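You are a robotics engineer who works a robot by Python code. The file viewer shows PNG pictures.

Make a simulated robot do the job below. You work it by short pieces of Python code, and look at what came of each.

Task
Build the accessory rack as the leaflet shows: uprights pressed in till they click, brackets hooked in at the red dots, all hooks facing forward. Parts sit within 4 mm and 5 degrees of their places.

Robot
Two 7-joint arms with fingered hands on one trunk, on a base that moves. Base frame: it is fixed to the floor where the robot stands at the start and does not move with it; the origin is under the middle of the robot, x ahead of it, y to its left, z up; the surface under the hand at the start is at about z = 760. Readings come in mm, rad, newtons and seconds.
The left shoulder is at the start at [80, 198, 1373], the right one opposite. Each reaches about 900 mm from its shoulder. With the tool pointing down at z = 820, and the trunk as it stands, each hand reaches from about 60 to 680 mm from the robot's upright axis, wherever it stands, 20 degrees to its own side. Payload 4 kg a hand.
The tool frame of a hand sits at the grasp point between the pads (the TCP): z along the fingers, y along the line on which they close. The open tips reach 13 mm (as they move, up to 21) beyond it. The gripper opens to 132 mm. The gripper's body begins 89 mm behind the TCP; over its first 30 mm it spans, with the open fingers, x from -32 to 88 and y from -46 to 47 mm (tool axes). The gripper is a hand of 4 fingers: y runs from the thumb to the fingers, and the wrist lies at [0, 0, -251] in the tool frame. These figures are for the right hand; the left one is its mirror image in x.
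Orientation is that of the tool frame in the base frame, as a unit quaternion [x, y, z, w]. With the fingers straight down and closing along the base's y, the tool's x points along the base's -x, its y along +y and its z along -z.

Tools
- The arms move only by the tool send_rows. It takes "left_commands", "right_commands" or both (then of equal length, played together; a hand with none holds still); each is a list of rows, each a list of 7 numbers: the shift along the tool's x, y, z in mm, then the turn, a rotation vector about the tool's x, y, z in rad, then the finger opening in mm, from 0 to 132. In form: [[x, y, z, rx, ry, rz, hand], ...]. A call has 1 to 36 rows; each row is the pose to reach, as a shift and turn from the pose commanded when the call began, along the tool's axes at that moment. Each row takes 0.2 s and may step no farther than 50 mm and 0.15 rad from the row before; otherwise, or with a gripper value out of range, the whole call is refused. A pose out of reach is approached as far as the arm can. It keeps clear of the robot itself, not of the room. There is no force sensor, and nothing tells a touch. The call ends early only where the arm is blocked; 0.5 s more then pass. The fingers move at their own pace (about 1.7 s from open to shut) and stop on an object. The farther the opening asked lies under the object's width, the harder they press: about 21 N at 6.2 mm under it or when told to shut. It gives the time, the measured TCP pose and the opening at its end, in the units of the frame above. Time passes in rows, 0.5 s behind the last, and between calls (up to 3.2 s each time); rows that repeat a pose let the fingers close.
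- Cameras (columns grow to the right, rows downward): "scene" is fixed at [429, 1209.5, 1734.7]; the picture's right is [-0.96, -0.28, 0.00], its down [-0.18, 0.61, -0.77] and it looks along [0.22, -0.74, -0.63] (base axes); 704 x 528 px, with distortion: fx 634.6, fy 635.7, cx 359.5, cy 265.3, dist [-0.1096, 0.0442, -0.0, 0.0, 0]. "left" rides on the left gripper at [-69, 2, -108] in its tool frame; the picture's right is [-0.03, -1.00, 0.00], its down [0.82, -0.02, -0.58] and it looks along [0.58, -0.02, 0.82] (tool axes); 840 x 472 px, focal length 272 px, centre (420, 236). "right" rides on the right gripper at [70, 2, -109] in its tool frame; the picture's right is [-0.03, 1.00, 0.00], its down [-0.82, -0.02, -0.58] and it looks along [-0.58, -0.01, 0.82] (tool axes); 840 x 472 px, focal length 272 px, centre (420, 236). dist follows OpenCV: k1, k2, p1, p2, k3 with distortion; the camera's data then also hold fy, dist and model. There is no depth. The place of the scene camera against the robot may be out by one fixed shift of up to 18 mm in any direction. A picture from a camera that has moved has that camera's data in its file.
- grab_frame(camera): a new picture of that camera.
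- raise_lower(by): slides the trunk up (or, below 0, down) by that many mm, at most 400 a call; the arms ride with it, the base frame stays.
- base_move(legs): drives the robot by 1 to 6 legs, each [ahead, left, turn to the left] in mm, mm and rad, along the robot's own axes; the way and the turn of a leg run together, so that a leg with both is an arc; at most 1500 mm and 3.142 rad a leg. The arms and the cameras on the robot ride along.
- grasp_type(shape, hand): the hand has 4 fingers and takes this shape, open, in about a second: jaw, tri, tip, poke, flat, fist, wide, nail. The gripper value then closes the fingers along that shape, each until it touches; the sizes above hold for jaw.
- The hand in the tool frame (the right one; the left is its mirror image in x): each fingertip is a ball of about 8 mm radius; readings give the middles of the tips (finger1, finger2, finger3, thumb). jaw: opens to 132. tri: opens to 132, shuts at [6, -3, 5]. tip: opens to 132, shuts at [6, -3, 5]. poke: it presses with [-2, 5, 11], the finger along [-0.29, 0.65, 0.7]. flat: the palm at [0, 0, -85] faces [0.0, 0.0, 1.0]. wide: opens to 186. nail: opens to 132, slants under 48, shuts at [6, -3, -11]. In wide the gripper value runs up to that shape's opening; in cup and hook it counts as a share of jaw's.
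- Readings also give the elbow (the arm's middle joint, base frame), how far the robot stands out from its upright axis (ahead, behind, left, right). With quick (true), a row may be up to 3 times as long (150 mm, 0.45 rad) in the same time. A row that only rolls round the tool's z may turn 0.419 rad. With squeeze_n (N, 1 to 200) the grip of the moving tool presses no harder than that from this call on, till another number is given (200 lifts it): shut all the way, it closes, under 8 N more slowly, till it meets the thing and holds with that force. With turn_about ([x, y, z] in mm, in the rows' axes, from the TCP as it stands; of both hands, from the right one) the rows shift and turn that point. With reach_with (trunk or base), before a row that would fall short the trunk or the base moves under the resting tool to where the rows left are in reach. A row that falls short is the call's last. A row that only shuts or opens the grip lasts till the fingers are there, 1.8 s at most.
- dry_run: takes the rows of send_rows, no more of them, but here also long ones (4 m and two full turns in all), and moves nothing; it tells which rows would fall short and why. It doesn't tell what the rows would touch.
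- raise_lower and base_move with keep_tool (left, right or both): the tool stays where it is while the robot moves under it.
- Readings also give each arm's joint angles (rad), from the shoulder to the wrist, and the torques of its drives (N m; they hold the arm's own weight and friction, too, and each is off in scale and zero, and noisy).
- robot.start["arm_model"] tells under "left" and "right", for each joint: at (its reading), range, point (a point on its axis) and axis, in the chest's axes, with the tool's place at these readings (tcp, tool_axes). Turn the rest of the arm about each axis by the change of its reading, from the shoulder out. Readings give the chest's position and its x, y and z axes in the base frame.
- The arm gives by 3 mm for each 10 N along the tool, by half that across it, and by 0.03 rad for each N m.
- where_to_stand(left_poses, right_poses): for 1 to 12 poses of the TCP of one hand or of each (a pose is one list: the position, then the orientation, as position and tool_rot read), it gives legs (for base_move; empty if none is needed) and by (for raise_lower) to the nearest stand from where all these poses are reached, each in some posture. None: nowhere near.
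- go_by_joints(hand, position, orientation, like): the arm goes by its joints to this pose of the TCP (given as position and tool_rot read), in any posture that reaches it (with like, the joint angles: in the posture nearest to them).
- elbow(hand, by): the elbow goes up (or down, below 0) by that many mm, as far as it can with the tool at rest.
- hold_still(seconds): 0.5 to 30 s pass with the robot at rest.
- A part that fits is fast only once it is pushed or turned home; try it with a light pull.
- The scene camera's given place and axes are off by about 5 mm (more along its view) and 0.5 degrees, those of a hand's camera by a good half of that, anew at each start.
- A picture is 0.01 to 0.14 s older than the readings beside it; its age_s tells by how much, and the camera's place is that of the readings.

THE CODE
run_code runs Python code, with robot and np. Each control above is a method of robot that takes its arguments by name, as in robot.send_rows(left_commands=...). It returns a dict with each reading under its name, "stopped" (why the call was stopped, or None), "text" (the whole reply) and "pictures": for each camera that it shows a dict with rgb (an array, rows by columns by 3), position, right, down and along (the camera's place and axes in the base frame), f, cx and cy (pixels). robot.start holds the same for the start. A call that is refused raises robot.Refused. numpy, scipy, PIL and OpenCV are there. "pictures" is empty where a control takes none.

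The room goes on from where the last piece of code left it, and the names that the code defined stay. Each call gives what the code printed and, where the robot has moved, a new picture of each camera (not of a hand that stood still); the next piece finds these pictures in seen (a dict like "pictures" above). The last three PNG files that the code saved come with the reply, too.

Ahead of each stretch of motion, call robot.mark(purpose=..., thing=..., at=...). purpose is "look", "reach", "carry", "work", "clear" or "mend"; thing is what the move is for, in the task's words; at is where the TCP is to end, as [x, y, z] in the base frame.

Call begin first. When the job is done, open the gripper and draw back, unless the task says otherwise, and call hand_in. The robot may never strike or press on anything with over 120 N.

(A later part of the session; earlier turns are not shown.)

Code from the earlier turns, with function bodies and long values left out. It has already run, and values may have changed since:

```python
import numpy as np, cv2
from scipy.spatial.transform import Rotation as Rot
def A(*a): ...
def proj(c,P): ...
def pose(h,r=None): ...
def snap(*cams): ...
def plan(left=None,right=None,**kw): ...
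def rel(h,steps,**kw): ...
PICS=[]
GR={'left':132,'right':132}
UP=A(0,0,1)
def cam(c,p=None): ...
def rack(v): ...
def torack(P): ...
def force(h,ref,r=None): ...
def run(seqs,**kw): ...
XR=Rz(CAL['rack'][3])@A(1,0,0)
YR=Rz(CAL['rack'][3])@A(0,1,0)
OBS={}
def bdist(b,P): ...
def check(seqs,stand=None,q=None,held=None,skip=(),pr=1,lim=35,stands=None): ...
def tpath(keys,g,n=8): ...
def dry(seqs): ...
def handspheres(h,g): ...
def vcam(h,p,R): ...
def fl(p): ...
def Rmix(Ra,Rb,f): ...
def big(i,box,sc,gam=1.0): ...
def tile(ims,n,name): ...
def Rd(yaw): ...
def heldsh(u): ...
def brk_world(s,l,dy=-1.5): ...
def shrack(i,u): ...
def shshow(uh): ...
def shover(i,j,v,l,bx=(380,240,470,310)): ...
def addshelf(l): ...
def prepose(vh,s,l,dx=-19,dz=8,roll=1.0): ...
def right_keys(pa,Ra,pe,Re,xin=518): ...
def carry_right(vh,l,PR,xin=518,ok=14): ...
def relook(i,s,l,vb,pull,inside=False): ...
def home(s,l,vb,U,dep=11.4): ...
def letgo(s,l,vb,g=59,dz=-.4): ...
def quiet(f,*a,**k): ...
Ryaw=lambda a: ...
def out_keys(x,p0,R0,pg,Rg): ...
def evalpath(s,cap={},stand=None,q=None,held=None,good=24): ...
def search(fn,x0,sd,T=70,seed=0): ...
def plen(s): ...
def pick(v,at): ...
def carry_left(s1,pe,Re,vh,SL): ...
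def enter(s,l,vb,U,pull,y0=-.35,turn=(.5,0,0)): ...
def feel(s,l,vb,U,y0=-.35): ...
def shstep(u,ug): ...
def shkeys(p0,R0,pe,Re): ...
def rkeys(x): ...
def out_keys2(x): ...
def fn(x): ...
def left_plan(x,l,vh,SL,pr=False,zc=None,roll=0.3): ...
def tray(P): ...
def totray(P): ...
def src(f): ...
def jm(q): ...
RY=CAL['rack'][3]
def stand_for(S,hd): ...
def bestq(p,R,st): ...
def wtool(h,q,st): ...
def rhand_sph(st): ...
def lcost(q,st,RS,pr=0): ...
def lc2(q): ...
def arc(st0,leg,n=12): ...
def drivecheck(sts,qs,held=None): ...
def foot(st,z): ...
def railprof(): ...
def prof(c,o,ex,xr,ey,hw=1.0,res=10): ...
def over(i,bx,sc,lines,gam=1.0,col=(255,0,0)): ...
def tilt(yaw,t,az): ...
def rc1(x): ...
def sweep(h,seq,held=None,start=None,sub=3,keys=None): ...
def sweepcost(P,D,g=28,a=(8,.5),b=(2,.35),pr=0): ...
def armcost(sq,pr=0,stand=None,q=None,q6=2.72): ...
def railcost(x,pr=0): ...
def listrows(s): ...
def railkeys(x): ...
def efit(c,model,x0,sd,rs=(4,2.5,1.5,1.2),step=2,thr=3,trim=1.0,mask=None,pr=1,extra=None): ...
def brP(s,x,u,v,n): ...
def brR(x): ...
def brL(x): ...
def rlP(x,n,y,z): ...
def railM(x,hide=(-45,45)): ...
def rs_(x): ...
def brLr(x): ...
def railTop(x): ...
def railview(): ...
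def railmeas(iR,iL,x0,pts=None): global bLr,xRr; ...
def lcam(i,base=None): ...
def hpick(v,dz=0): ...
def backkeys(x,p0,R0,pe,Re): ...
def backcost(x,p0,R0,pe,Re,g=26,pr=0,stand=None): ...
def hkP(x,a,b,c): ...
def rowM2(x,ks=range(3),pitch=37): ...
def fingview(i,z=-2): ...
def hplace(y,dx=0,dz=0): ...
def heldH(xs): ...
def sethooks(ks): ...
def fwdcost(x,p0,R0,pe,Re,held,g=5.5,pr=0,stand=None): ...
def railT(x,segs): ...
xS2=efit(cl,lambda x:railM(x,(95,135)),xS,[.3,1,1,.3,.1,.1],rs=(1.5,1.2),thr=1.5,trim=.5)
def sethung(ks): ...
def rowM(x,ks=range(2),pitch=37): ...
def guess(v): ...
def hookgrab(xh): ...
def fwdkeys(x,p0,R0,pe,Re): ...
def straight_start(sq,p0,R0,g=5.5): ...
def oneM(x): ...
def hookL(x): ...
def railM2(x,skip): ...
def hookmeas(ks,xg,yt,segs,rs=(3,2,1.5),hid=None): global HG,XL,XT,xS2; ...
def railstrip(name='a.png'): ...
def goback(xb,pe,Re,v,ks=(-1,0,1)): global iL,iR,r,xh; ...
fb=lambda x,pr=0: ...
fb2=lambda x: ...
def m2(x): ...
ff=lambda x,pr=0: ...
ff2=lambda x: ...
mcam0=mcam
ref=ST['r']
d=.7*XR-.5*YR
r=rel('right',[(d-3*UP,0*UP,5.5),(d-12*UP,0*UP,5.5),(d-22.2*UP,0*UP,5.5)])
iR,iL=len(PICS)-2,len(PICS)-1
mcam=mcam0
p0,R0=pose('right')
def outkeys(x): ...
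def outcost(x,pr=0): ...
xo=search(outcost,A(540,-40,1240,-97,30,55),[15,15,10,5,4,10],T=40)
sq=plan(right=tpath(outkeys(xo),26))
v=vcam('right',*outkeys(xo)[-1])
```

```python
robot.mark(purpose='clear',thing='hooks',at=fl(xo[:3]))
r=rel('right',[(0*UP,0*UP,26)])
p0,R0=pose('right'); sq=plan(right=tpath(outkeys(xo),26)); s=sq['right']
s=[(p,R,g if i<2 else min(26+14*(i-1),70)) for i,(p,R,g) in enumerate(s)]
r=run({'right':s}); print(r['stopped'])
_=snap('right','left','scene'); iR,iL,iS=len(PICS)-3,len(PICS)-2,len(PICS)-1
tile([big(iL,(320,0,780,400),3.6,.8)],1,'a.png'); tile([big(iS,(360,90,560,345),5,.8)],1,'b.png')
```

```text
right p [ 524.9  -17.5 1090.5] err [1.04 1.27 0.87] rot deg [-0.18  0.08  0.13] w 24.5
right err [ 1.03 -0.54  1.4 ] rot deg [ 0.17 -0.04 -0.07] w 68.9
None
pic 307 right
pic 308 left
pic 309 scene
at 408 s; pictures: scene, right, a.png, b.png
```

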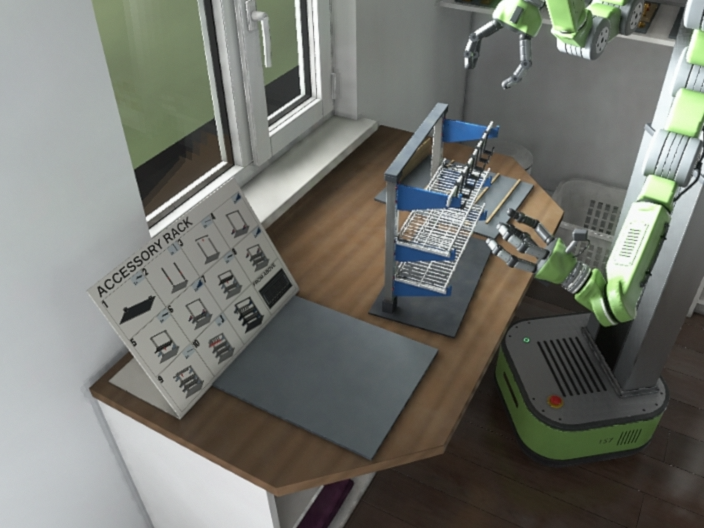

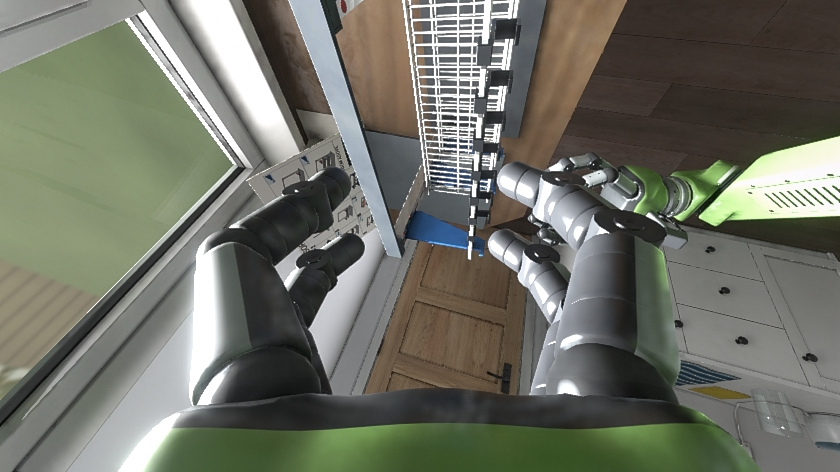

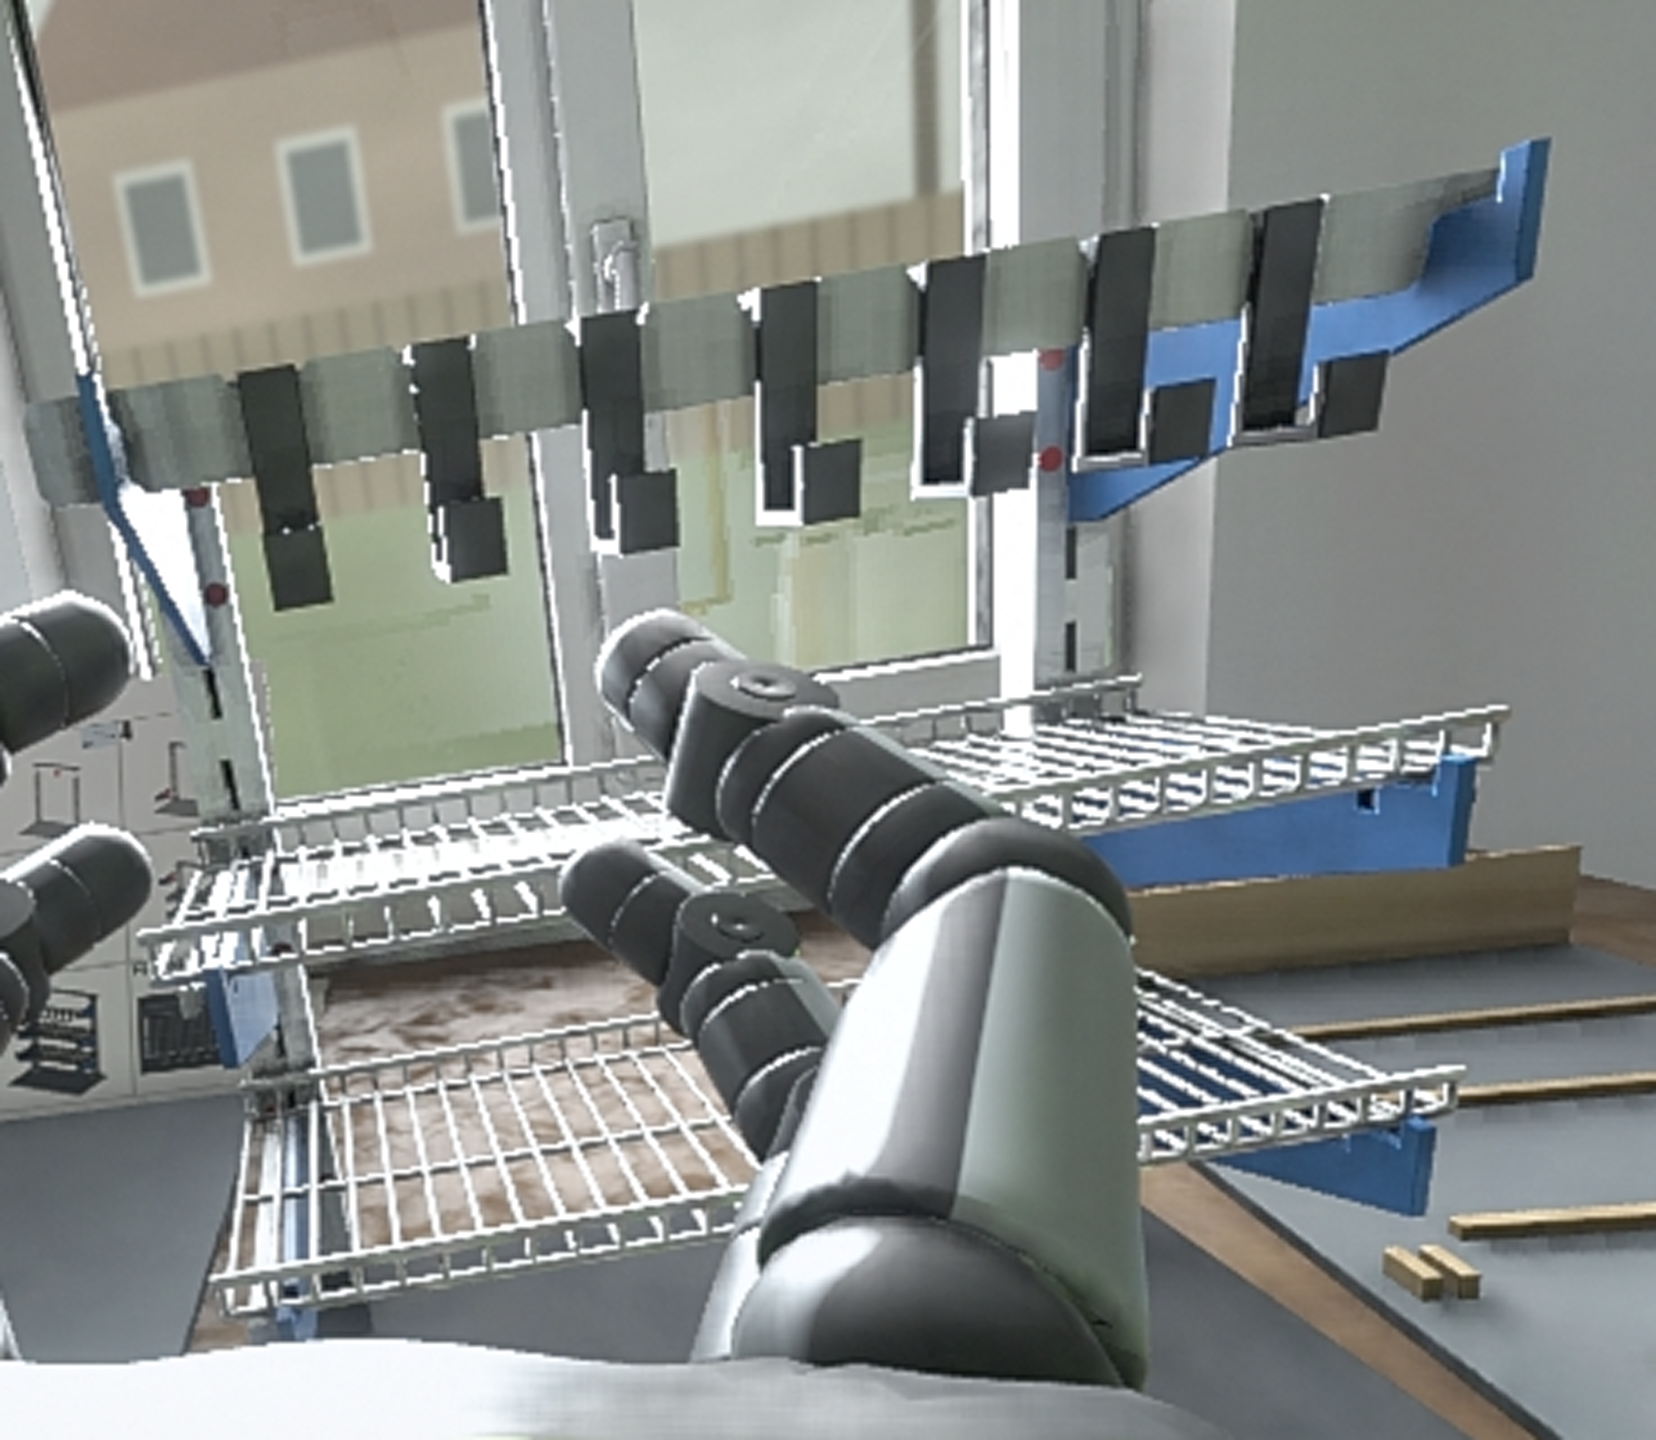

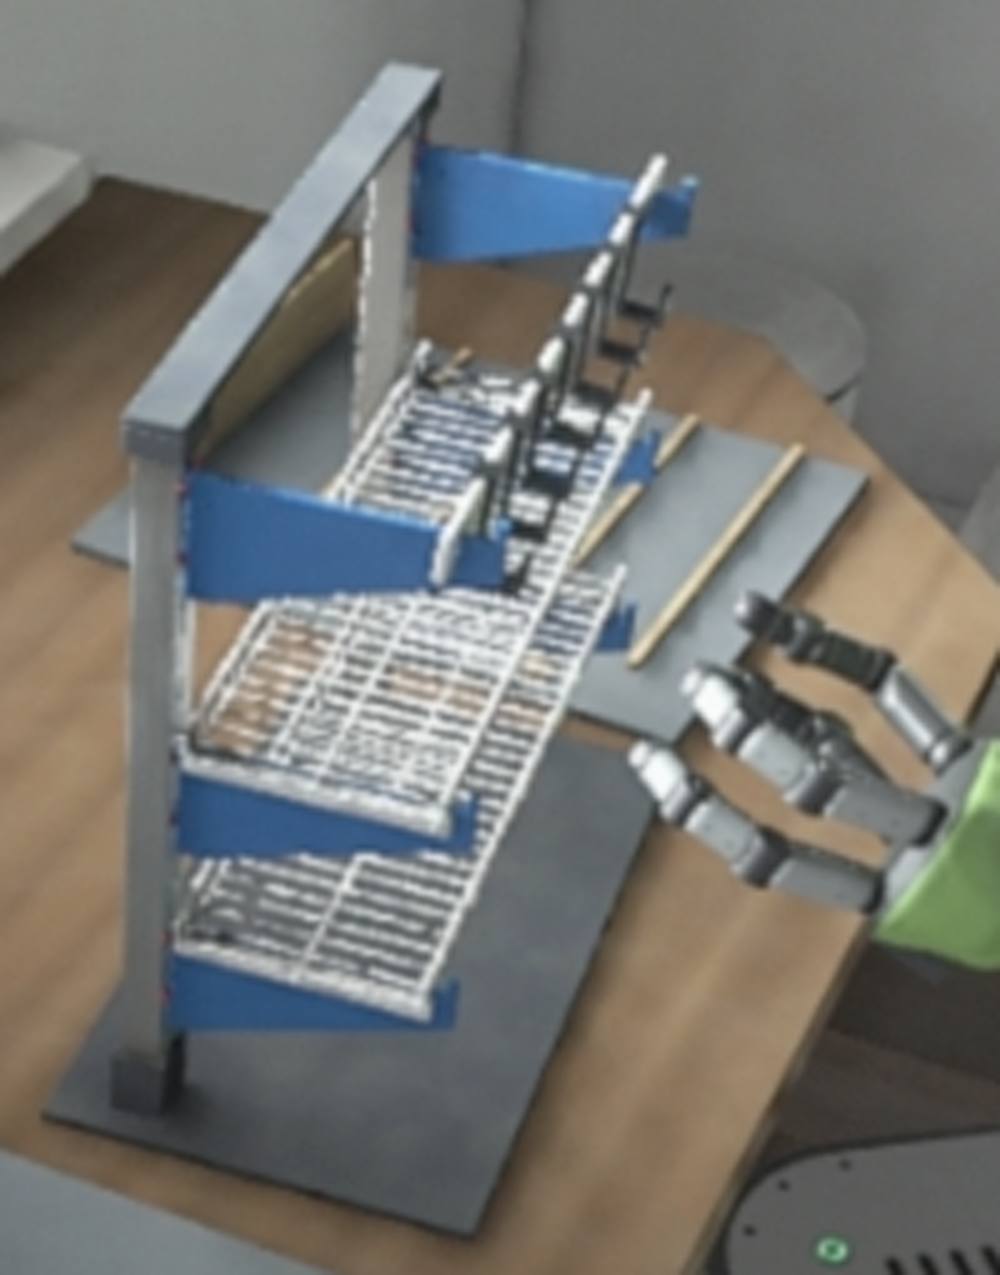

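```python
cl=lcam(iL)
y0=[(torack(a)[1]+torack(b)[1])/2 for a,b in railM(xS2,(900,901))]
def railM3(x):
    f=lambda y,z,n=-2: rlP(x,n,y,z); L=[(f(38*k+11,0),f(38*k+27,0)) for k in range(-3,3)]+[(f(125,0),f(140,0)),(f(-125,0),f(-150,0)),(f(168,-4),f(168,-18))]
    return L+[(f(38*k+10,-22),f(38*k+27,-22)) for k in range(-1,3)]+[(f(144.5,-22),f(147.5,-19)),(f(123,-22),f(143,-22)),(f(-125,-22),f(-143,-22))]
xF=efit(cl,railM3,xS2,[.3,.3,1,.3,.1,.1],rs=(2,1.5,1.2),thr=1.5,trim=.5)
def hookF(x):
    R=Rot.from_rotvec(np.radians(x[3:6])).as_matrix(); f=lambda y,b,c: rack(x[:3]+R@A(-b,y,-c))
    return hookL(x)+[(f(6,5,0),f(-6,5,0)),(f(-6,5,3),f(-6,5,18))]
Ls=[]
for k in range(3,-4,-1):
    x=efit(cl,hookF,[-113+xF[0],xF[1]+38*k,333,0,0,0],[.05,2,2,1.5,1.5,.5],rs=(2.5,1.5,1.2),step=1.5,trim=.7,thr=2,pr=0); Ls+=hookF(x)
    print('hook',k,'off notch %.1f'%(x[1]-xF[1]-38*k),'above seat %.1f'%(x[2]-(333.5+xF[2]+38*k*np.radians(xF[3]))),'turn',np.round(x[3:],1))
tile([over(cl,(320,25,770,180),4,Ls+railM3(xF),.8)],1,'a.png')
cs=cam(iS); U_=[]
for s in(1,-1):
    for a,b in((-9,12.5),(9,12.5),(-9,-12.5),(9,-12.5))[:3]: U_.append([rack(A(a*1.0,150*s+b*.72,35)),rack(A(a*1.0,150*s+b*.72,340))])
d_=np.abs(cs['rgb'].astype(int)-cam(254)['rgb'].astype(int)).clip(0,85).astype(np.uint8)*3
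tile([over(cs,(360,90,520,345),4,U_,.8),big(d_,(360,90,520,345),4)],2,'b.png')
tile([big(278,(0,150,260,440),3.4,.9),big(16 if PICS[16]['name']=='left' else 14,(0,10,220,250),4,.8)],2,'c.png')
```

```text
fit [-0.61 -1.26 -0.61  0.09  0.24 -0.18] sd [0.27 0.13 0.06 0.03 0.1  0.1 ] n 162 rms 0.78
hook 3 off notch -1.4 above seat -1.8 turn [ 2.5 -0.7  3.5]
hook 2 off notch -1.4 above seat 0.7 turn [ 0.5 -6.7  1.1]
hook 1 off notch -0.4 above seat 0.2 turn [ 2.3  2.5 -0.9]
hook 0 off notch -1.9 above seat 1.0 turn [-1.4 -7.6 -0. ]
hook -1 off notch -1.0 above seat 0.8 turn [-1.4 -6.7 -0.5]
hook -2 off notch -0.9 above seat 1.2 turn [-1.9 -5.9  0.4]
hook -3 off notch 0.3 above seat 0.4 turn [ 0.2 -3.7  0.5]
at 408 s; pictures: a.png, b.png, c.png
```

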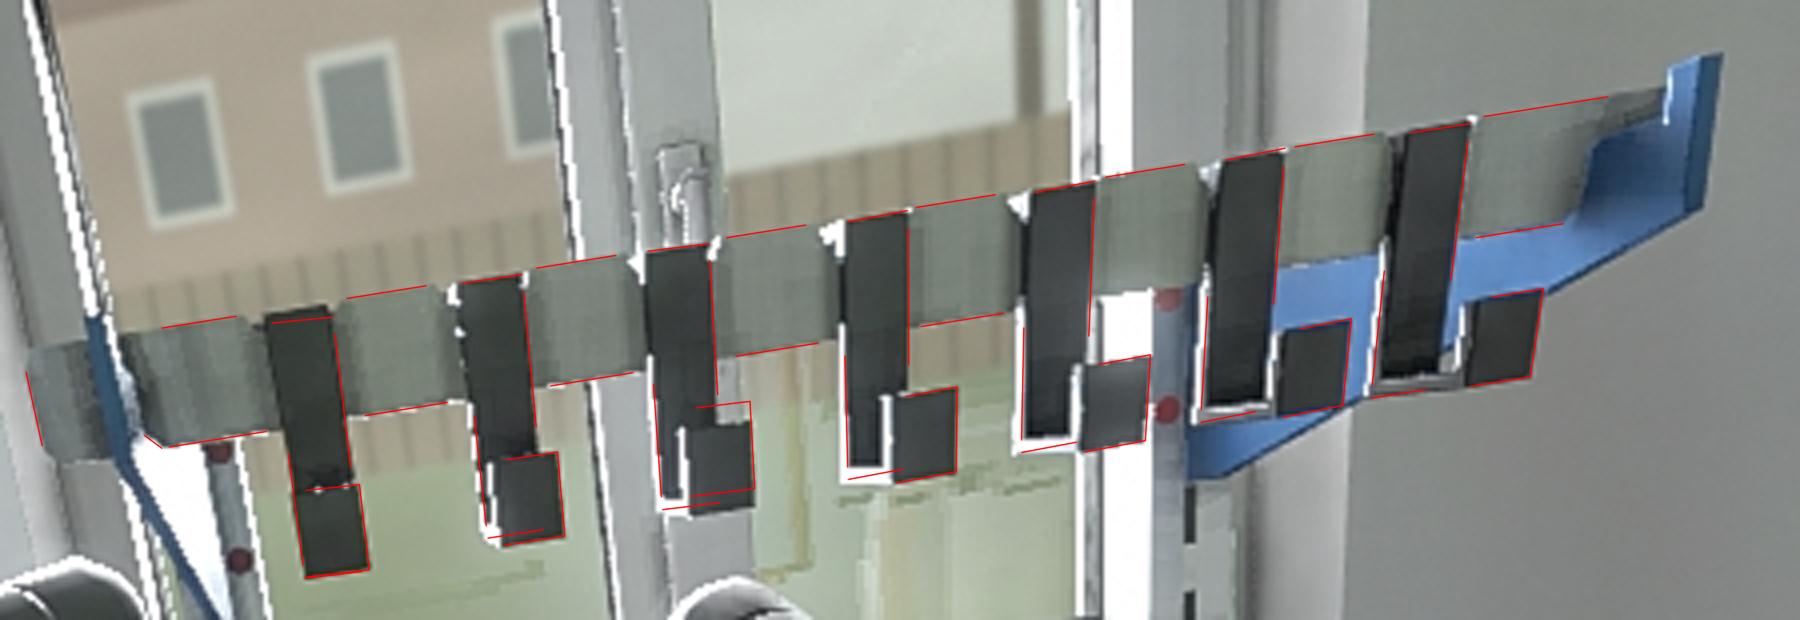

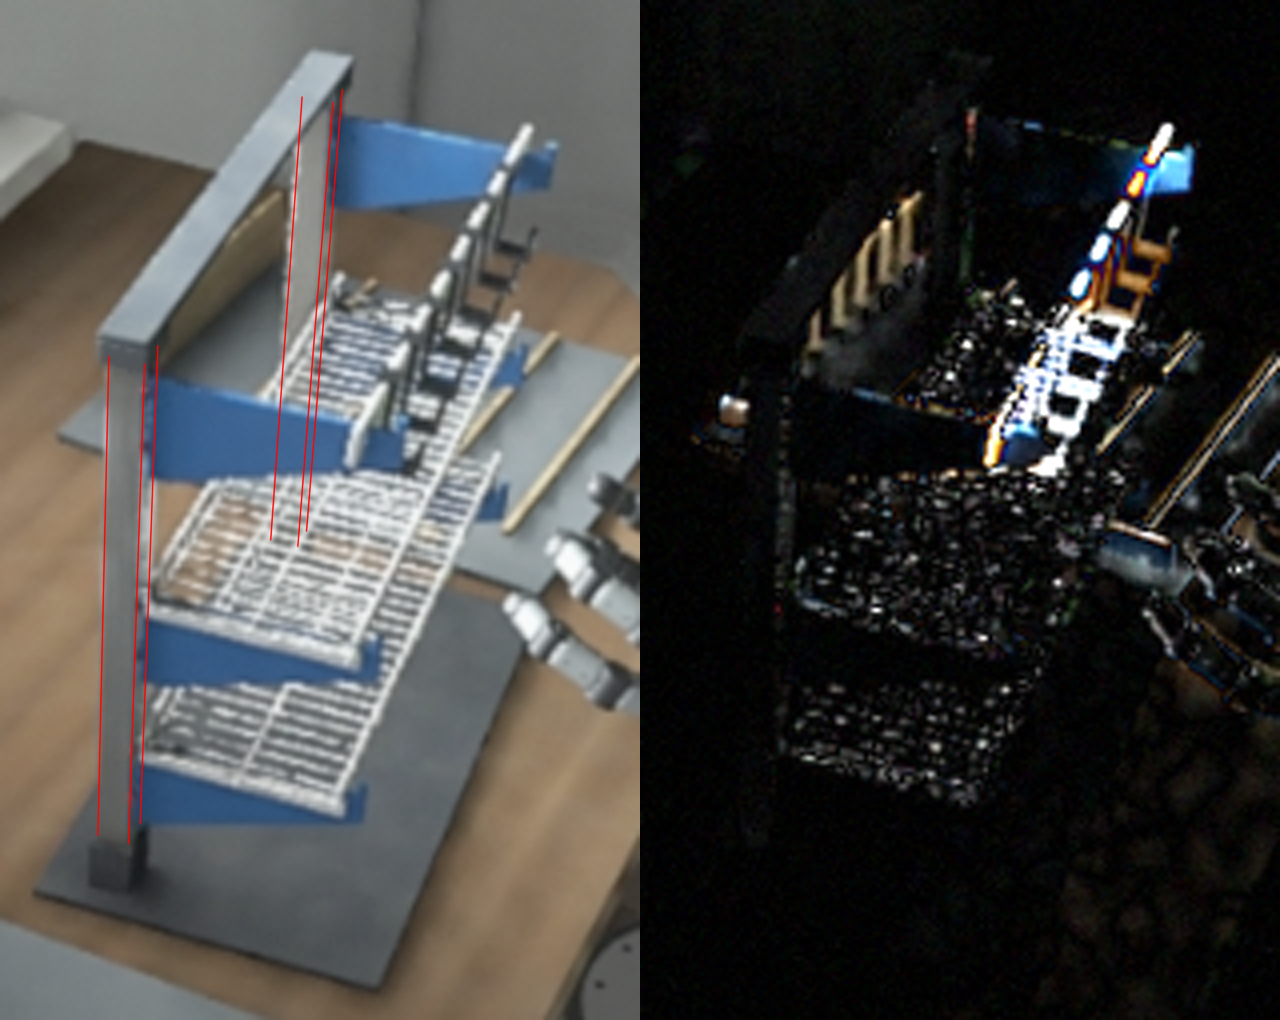

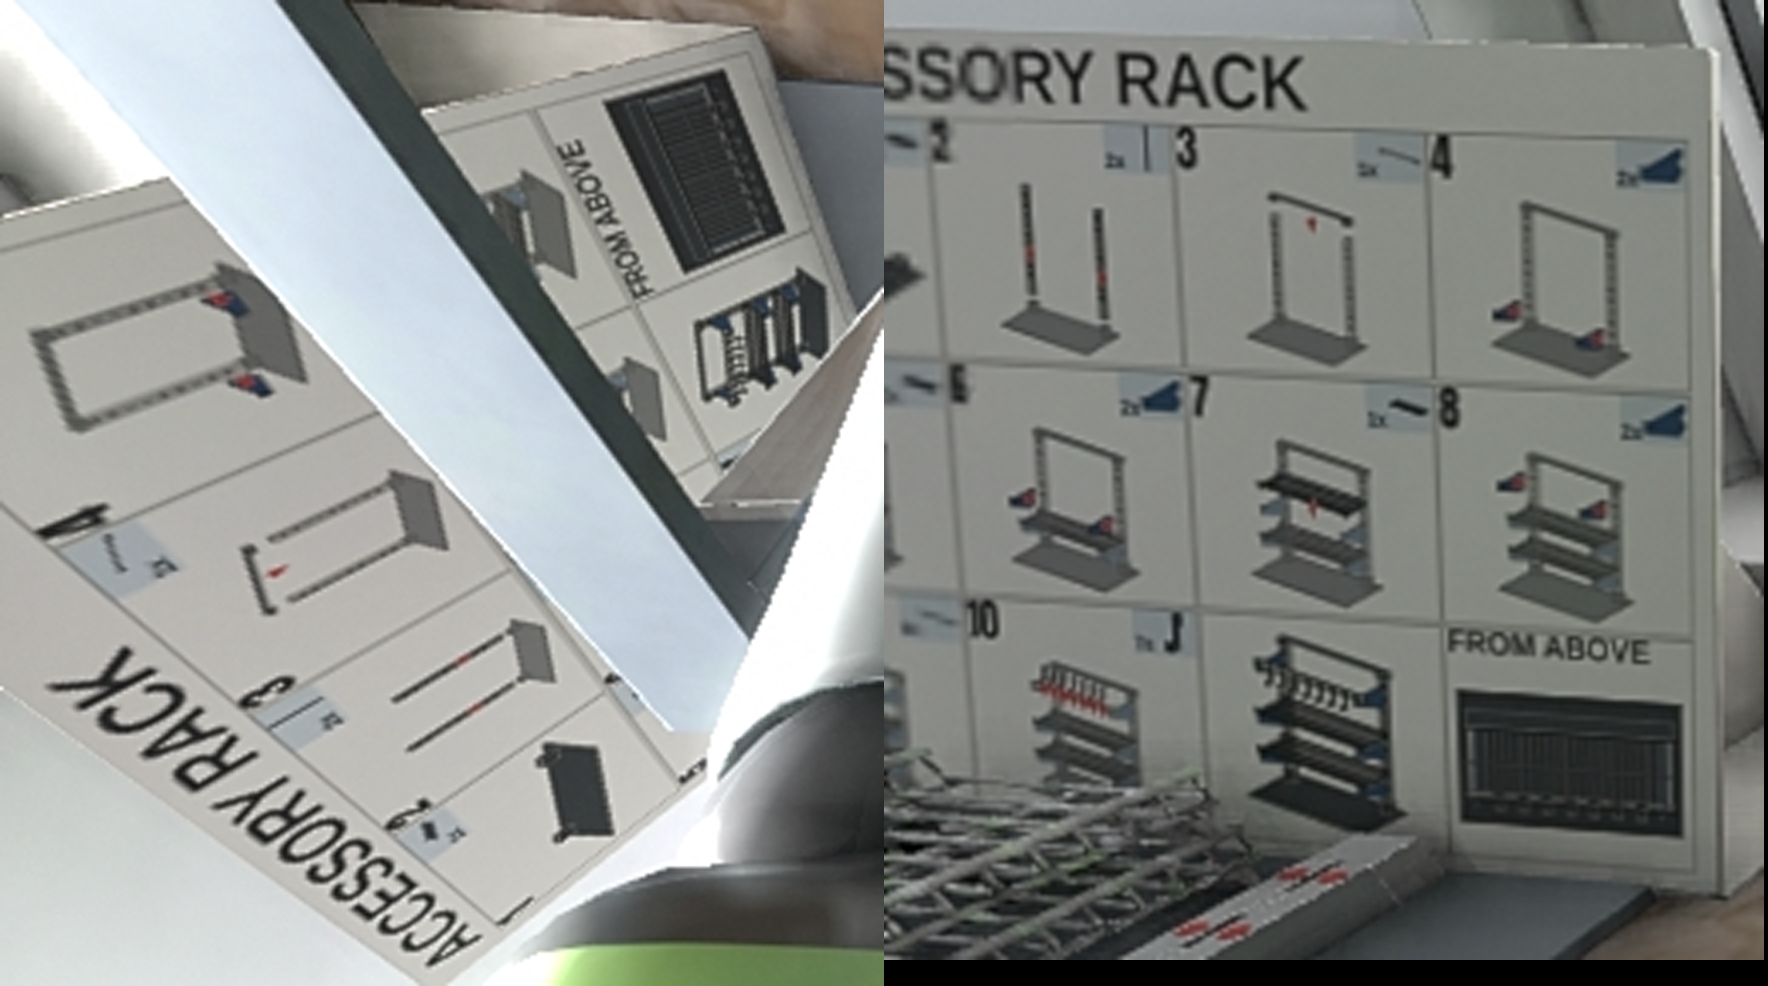

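```python
cR=cam(iR)
def hookW(x):
    R=Rot.from_rotvec(np.radians(x[3:6])).as_matrix(); f=lambda y,b,c: rack(x[:3]+R@A(-b,y,-c))
    return [(f(6,-5,0),f(6,5,0)),(f(-6,-5,0),f(6,-5,0)),(f(-6,5,0),f(6,5,0)),(f(-6,5,48.5),f(-6,22,48.5)),(f(-6,23.3,33),f(6,23.3,33)),(f(-6,23.3,34),f(-6,23.3,48)),(f(6,8,46),f(6,17,46))]
def hk3(x,y0):
    R=Rot.from_rotvec(np.radians(x[3:6])).as_matrix(); f=lambda y,b,c: rack(x[:3]+R@A(-b,y,-c))
    pr=[(-5,17.5),(-5,0),(5,0),(5,46),(20.8,46),(20.8,33),(23.3,33),(23.3,48.5),(2.5,48.5),(2.5,2.5),(-2.5,2.5),(-2.5,15),(-5,17.5)]
    return [[f(y,b,c) for b,c in pr] for y in(-6,)]+[[f(-6,-5,0),f(6,-5,0),f(6,5,0),f(-6,5,0)],[f(-6,23.3,33),f(6,23.3,33)]]
ims=[over(cR,(460,5,540,190),7,[],.7)]
for t in(0,-6): ims.append(over(cR,(460,5,540,190),7,sum([hk3(A(-114.3,-1.9+38*k,333.3,0,t,0),0) for k in range(-3,2)],[]),.7))
tile(ims,3,'a.png')
```

```text
at 408 s; pictures: a.png
```

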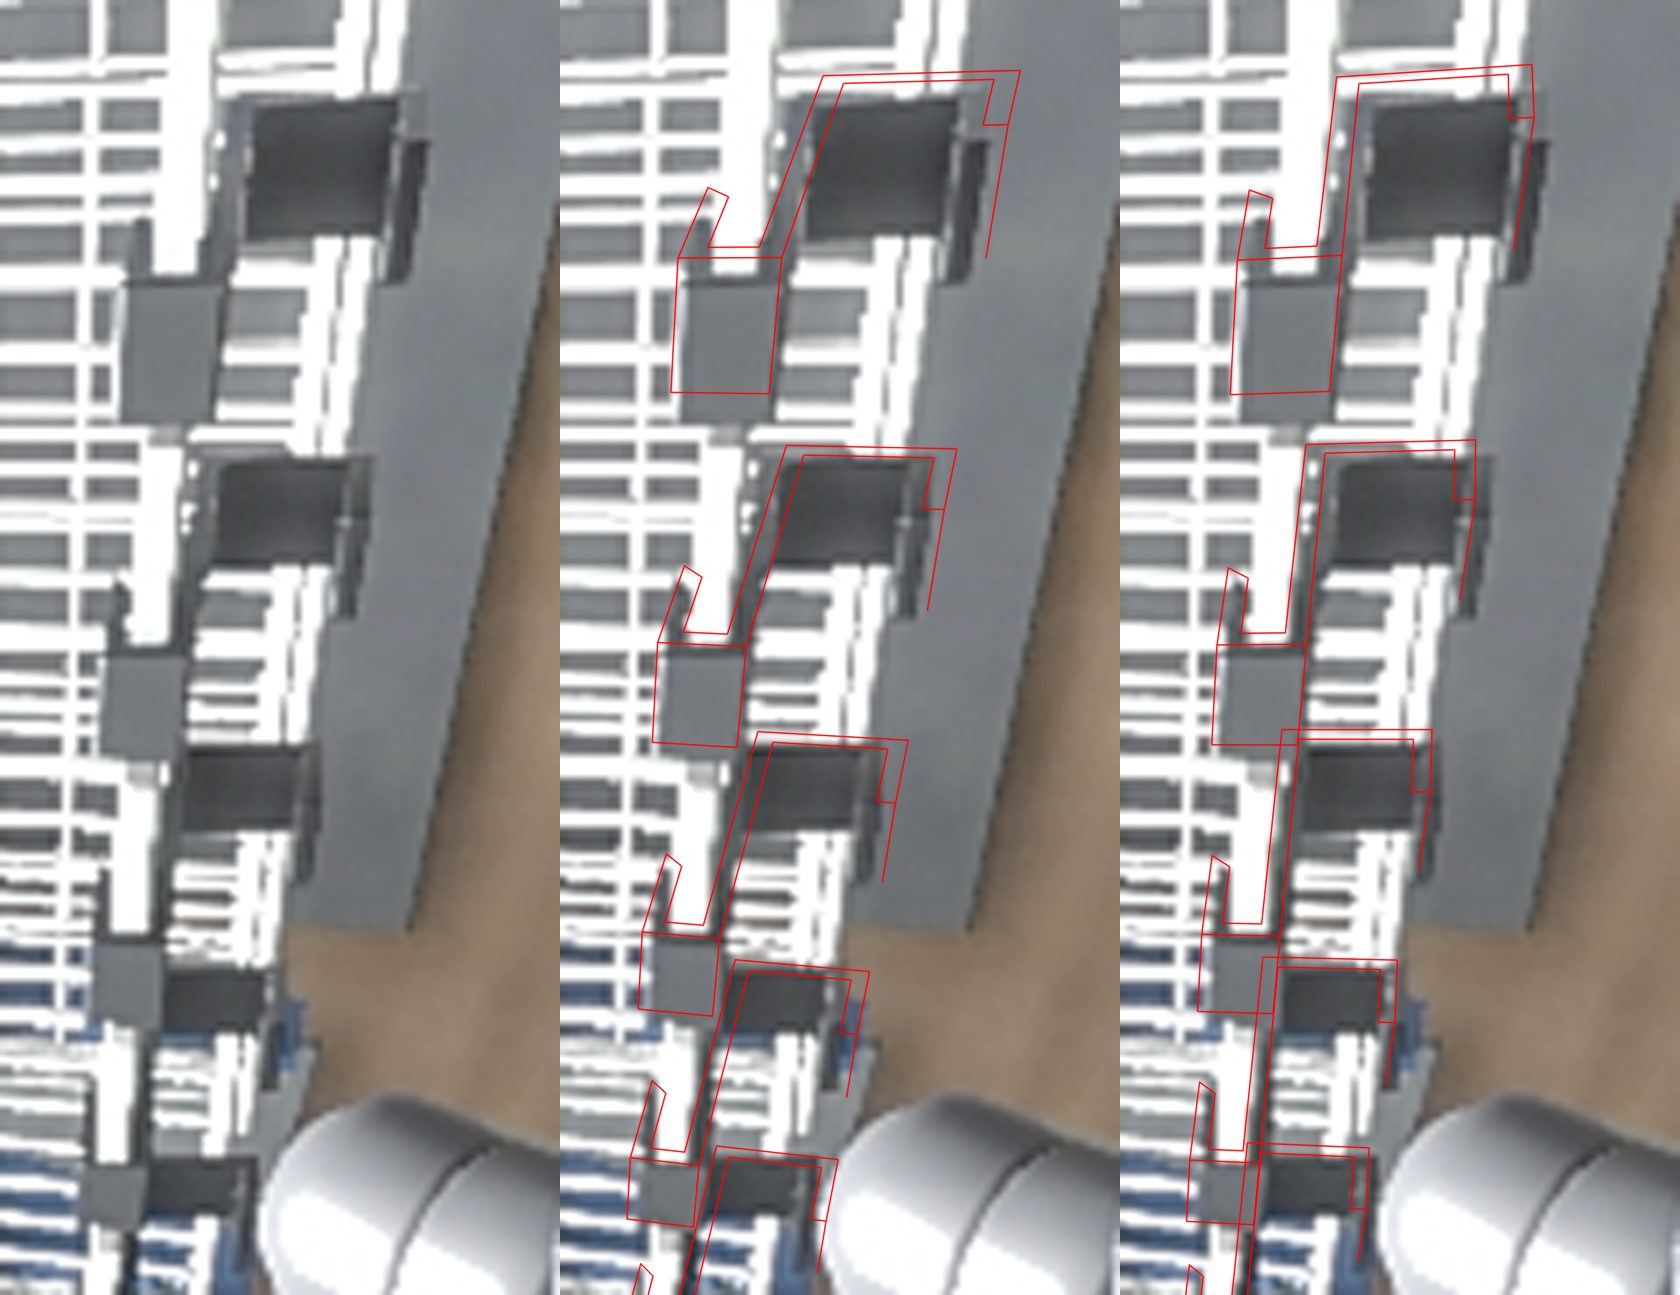

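```python
def hookV(x):
    R=Rot.from_rotvec(np.radians(x[3:6])).as_matrix(); f=lambda y,b,c: rack(x[:3]+R@A(-b,y,-c))
    return [(f(6,-5,0),f(6,5,0)),(f(-6,-5,0),f(6,-5,0)),(f(-6,5,0),f(6,5,0)),(f(-6,23.3,33),f(6,23.3,33)),(f(-6,23.3,34),f(-6,23.3,48)),(f(6,9,46),f(6,17,46))]
def tiltfit(i,ks,t0=-4,dy=0,rs=(2.5,1.5,1.2),bx=None,sc=6):
    c=cam(i); Ls=[]
    for k in ks:
        x=efit(c,hookV,[-114.3,-1.9+38*k+dy,333.3,0,t0,0],[1.5,2,.5,1,3,1],rs=rs,step=1.2,trim=.6,thr=2,pr=0); print(i,k,np.round(x,1)); Ls+=hk3(x,0)
    return over(c,bx,sc,Ls,.7)
ims=[tiltfit(307,(-3,-2,-1,0),dy=2,bx=(460,5,540,160),sc=7),tiltfit(305,(-1,0,1),bx=(405,255,470,365),sc=9),tiltfit(292,(1,2,3),t0=-1,bx=(395,250,460,360),sc=9)]
tile(ims,3,'a.png')
tile([big(i,(370,50,600,180),7,.8) for i in(290,308)],1,'b.png')
```

```text
307 -3 [-115.4 -112.8  333.4   -0.4   -4.5   -0.3]
307 -2 [-115.3  -75.8  333.4   -0.    -4.1   -0.1]
307 -1 [-115.5  -37.5  333.2   -0.2   -4.9    0.2]
307 0 [-115.7   -0.7  333.1    0.3  -10.6   -0.5]
305 -1 [-114.5  -36.1  332.8   -4.3   -5.8    0.2]
305 0 [-114.3   -1.2  333.8    0.1   -5.    -0.1]
305 1 [-114.6   37.8  334.1    0.5   -5.4    0.3]
292 1 [-116.    37.2  333.    -0.1   -2.     1.6]
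292 2 [-115.1   74.1  333.2   -0.9    0.    -1.3]
292 3 [-115.8  112.1  332.9   -0.7   -1.8   -0.7]
at 408 s; pictures: a.png, b.png
```

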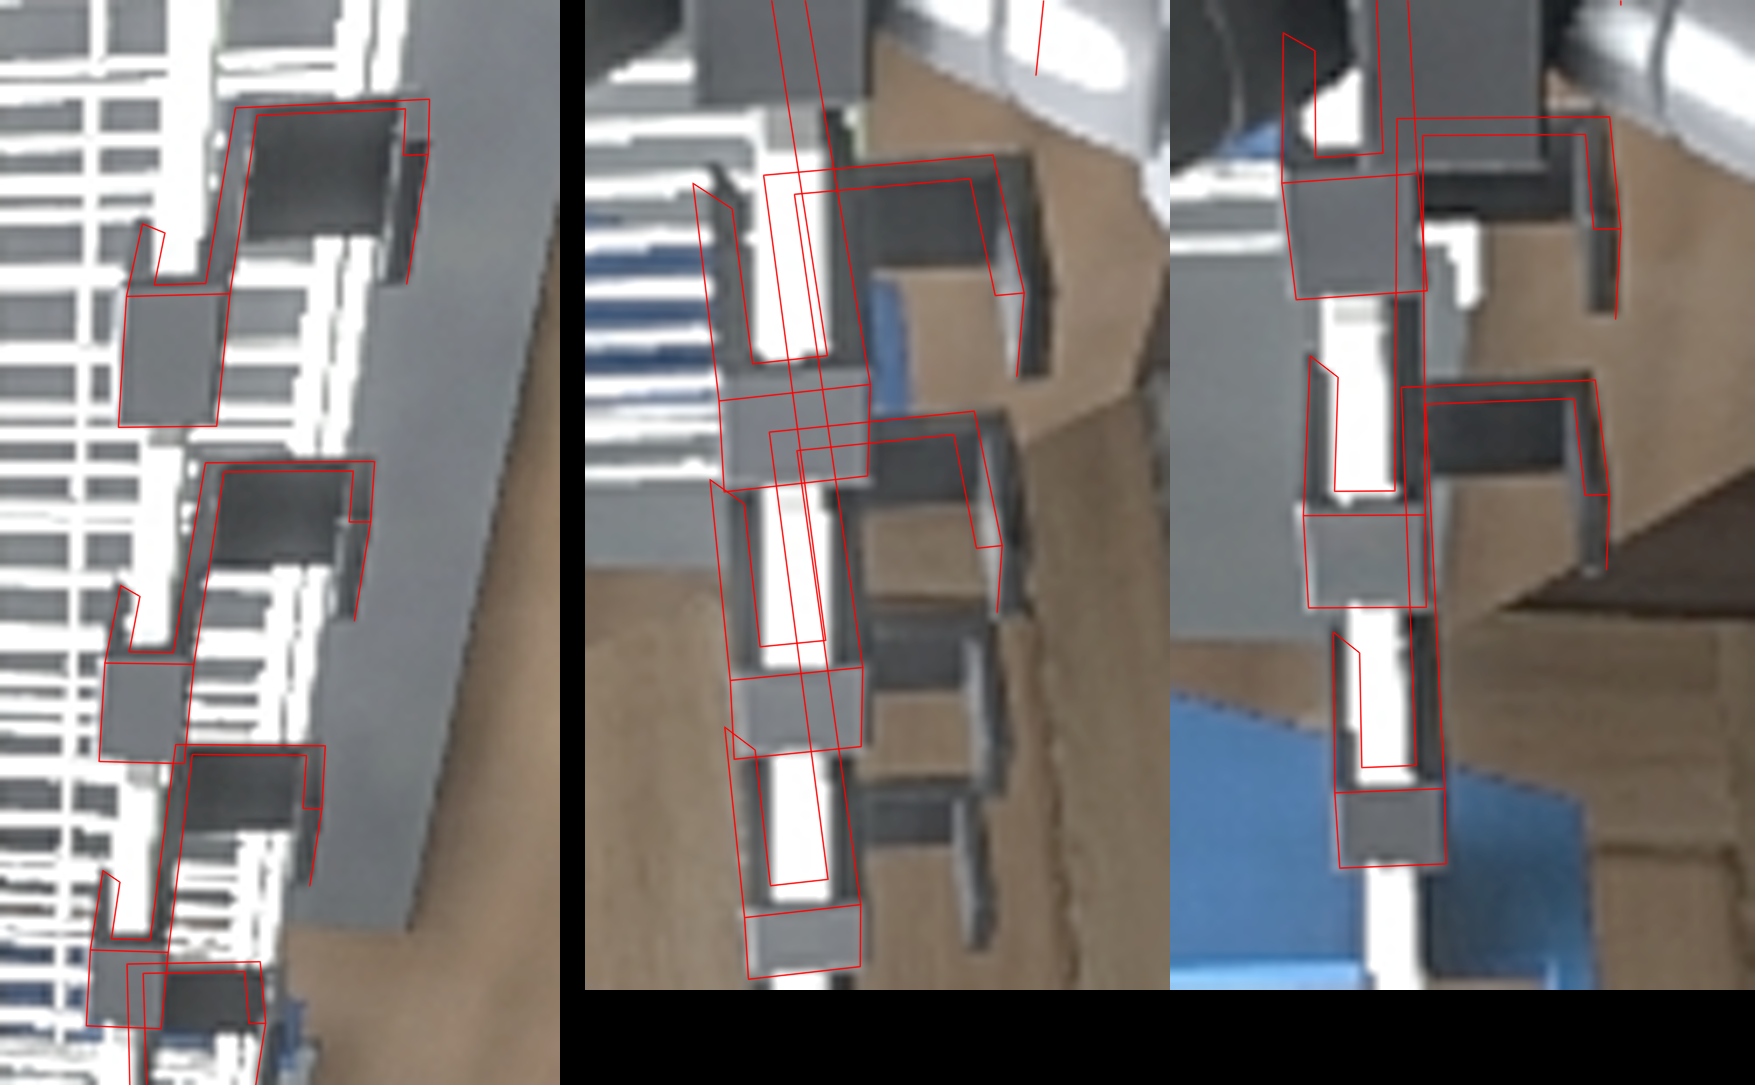

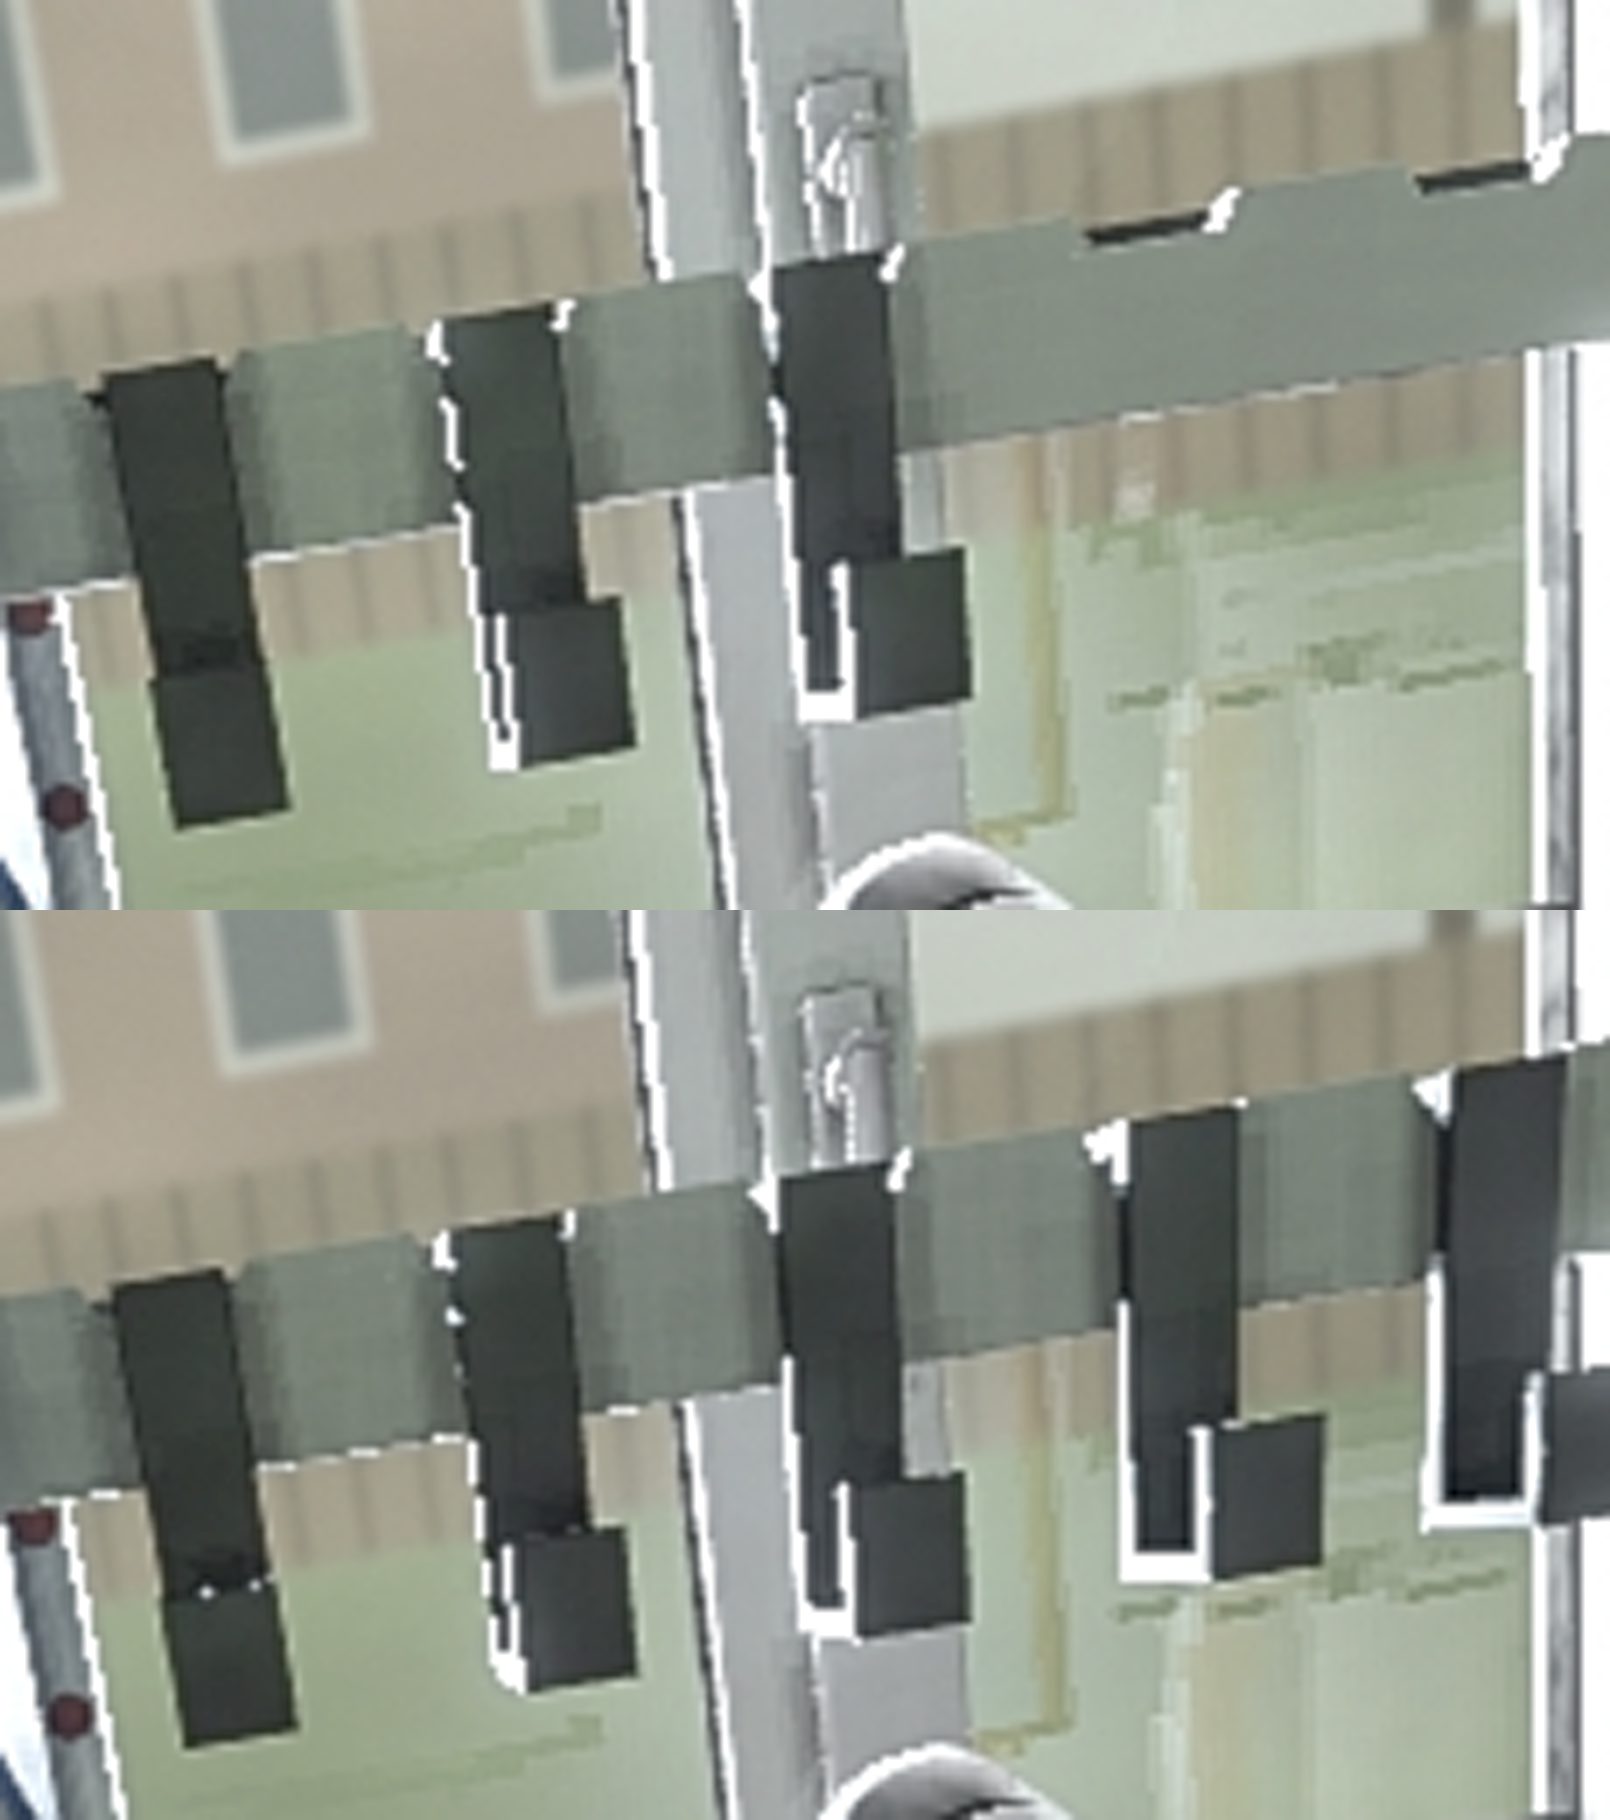

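```python
p0,R0=pose('right'); pe=rack(A(-114.5-1,-1.5,357)); Re=Rd(RY-90)
keys=[(p0,R0),((p0+pe)/2+A(0,14,8),Rmix(R0,Re,.55)),(pe,Re)]
sq=plan(right=tpath(keys,26)); check(sq,lim=25); dry(sq); listrows(sq['right'])
robot.mark(purpose='mend',thing='rail',at=fl(rack(A(-124,-1.5,322))))
r=run(sq); print(r['stopped'],np.round(torack(pose('right')[0]),1))
_=snap('right','left'); iR,iL=len(PICS)-2,len(PICS)-1
M=mcam(iR)
def hung(M,x0,ks=(-1,0,1)):
    def m(x):
        L=[]
        for k in ks:
            f=lambda a,b,c=0: hkP(x,a-38*k,b,c)
            L+=[(f(-6,-5),f(-6,5)),(f(-6,-5),f(6,-5)),(f(-6,5),f(6,5)),(f(6,-5),f(6,5))]
        return L
    x=efit(M,m,x0,[3,3,2,.1,.3,.5],rs=(5,2.5,1.2),step=1.5,trim=1,thr=2); return x,m(x)
p,T=pose('right'); x0=np.r_[T.T@(rack(A(-114.8,-2.5,333.2))-p),0,0,0]; print(x0); xm,Ls=hung(M,x0)
tile([over(M,(385,40,485,300),5,Ls,.7)],1,'a.png')
```

```text
right rows 6 {'err': 0.02, 'dq': 0.19, 'q6': 2.77, 'lim': 0.05} q [-0.67  0.37  1.02  0.64  1.93  2.77  0.01]
  clear: right/finger/hk0 13@5; right/finger/hk1 14@5; right/finger/hk-1 15@5; right/finger/railS 16@5; right/column 84@1; arms 113@(5, 'finger', 'finger')
DRY ['every row is in reach']
[ 528.   -4. 1230.] [-112.  -82.  464.] -96 23 26
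[ 530.   21. 1209.] [-113.  -56.  443.] -96 17 26
[ 531.   43. 1185.] [-114.  -34.  418.] -97 11 26
[ 532.   60. 1158.] [-115.  -18.  392.] -97 6 26
[ 533.   71. 1134.] [-115.   -6.  368.] -97 2 26
[ 534.   76. 1123.] [-116.   -2.  357.] -97 0 26
right err [-1.53 -1.75 -1.44] rot deg [ 0.09  0.08 -0.03] w 25.7
None [-116.8   -3.4  355.6]
pic 310 right
pic 311 left
[-0.88 -2.05 22.36  0.    0.    0.  ]
fit [-1.75 -1.01 24.65  0.01 -2.54 -0.26] sd [0.13 0.03 0.32 0.1  0.39 0.06] n 116 rms 1.19
at 410 s; pictures: scene, right, a.png
```

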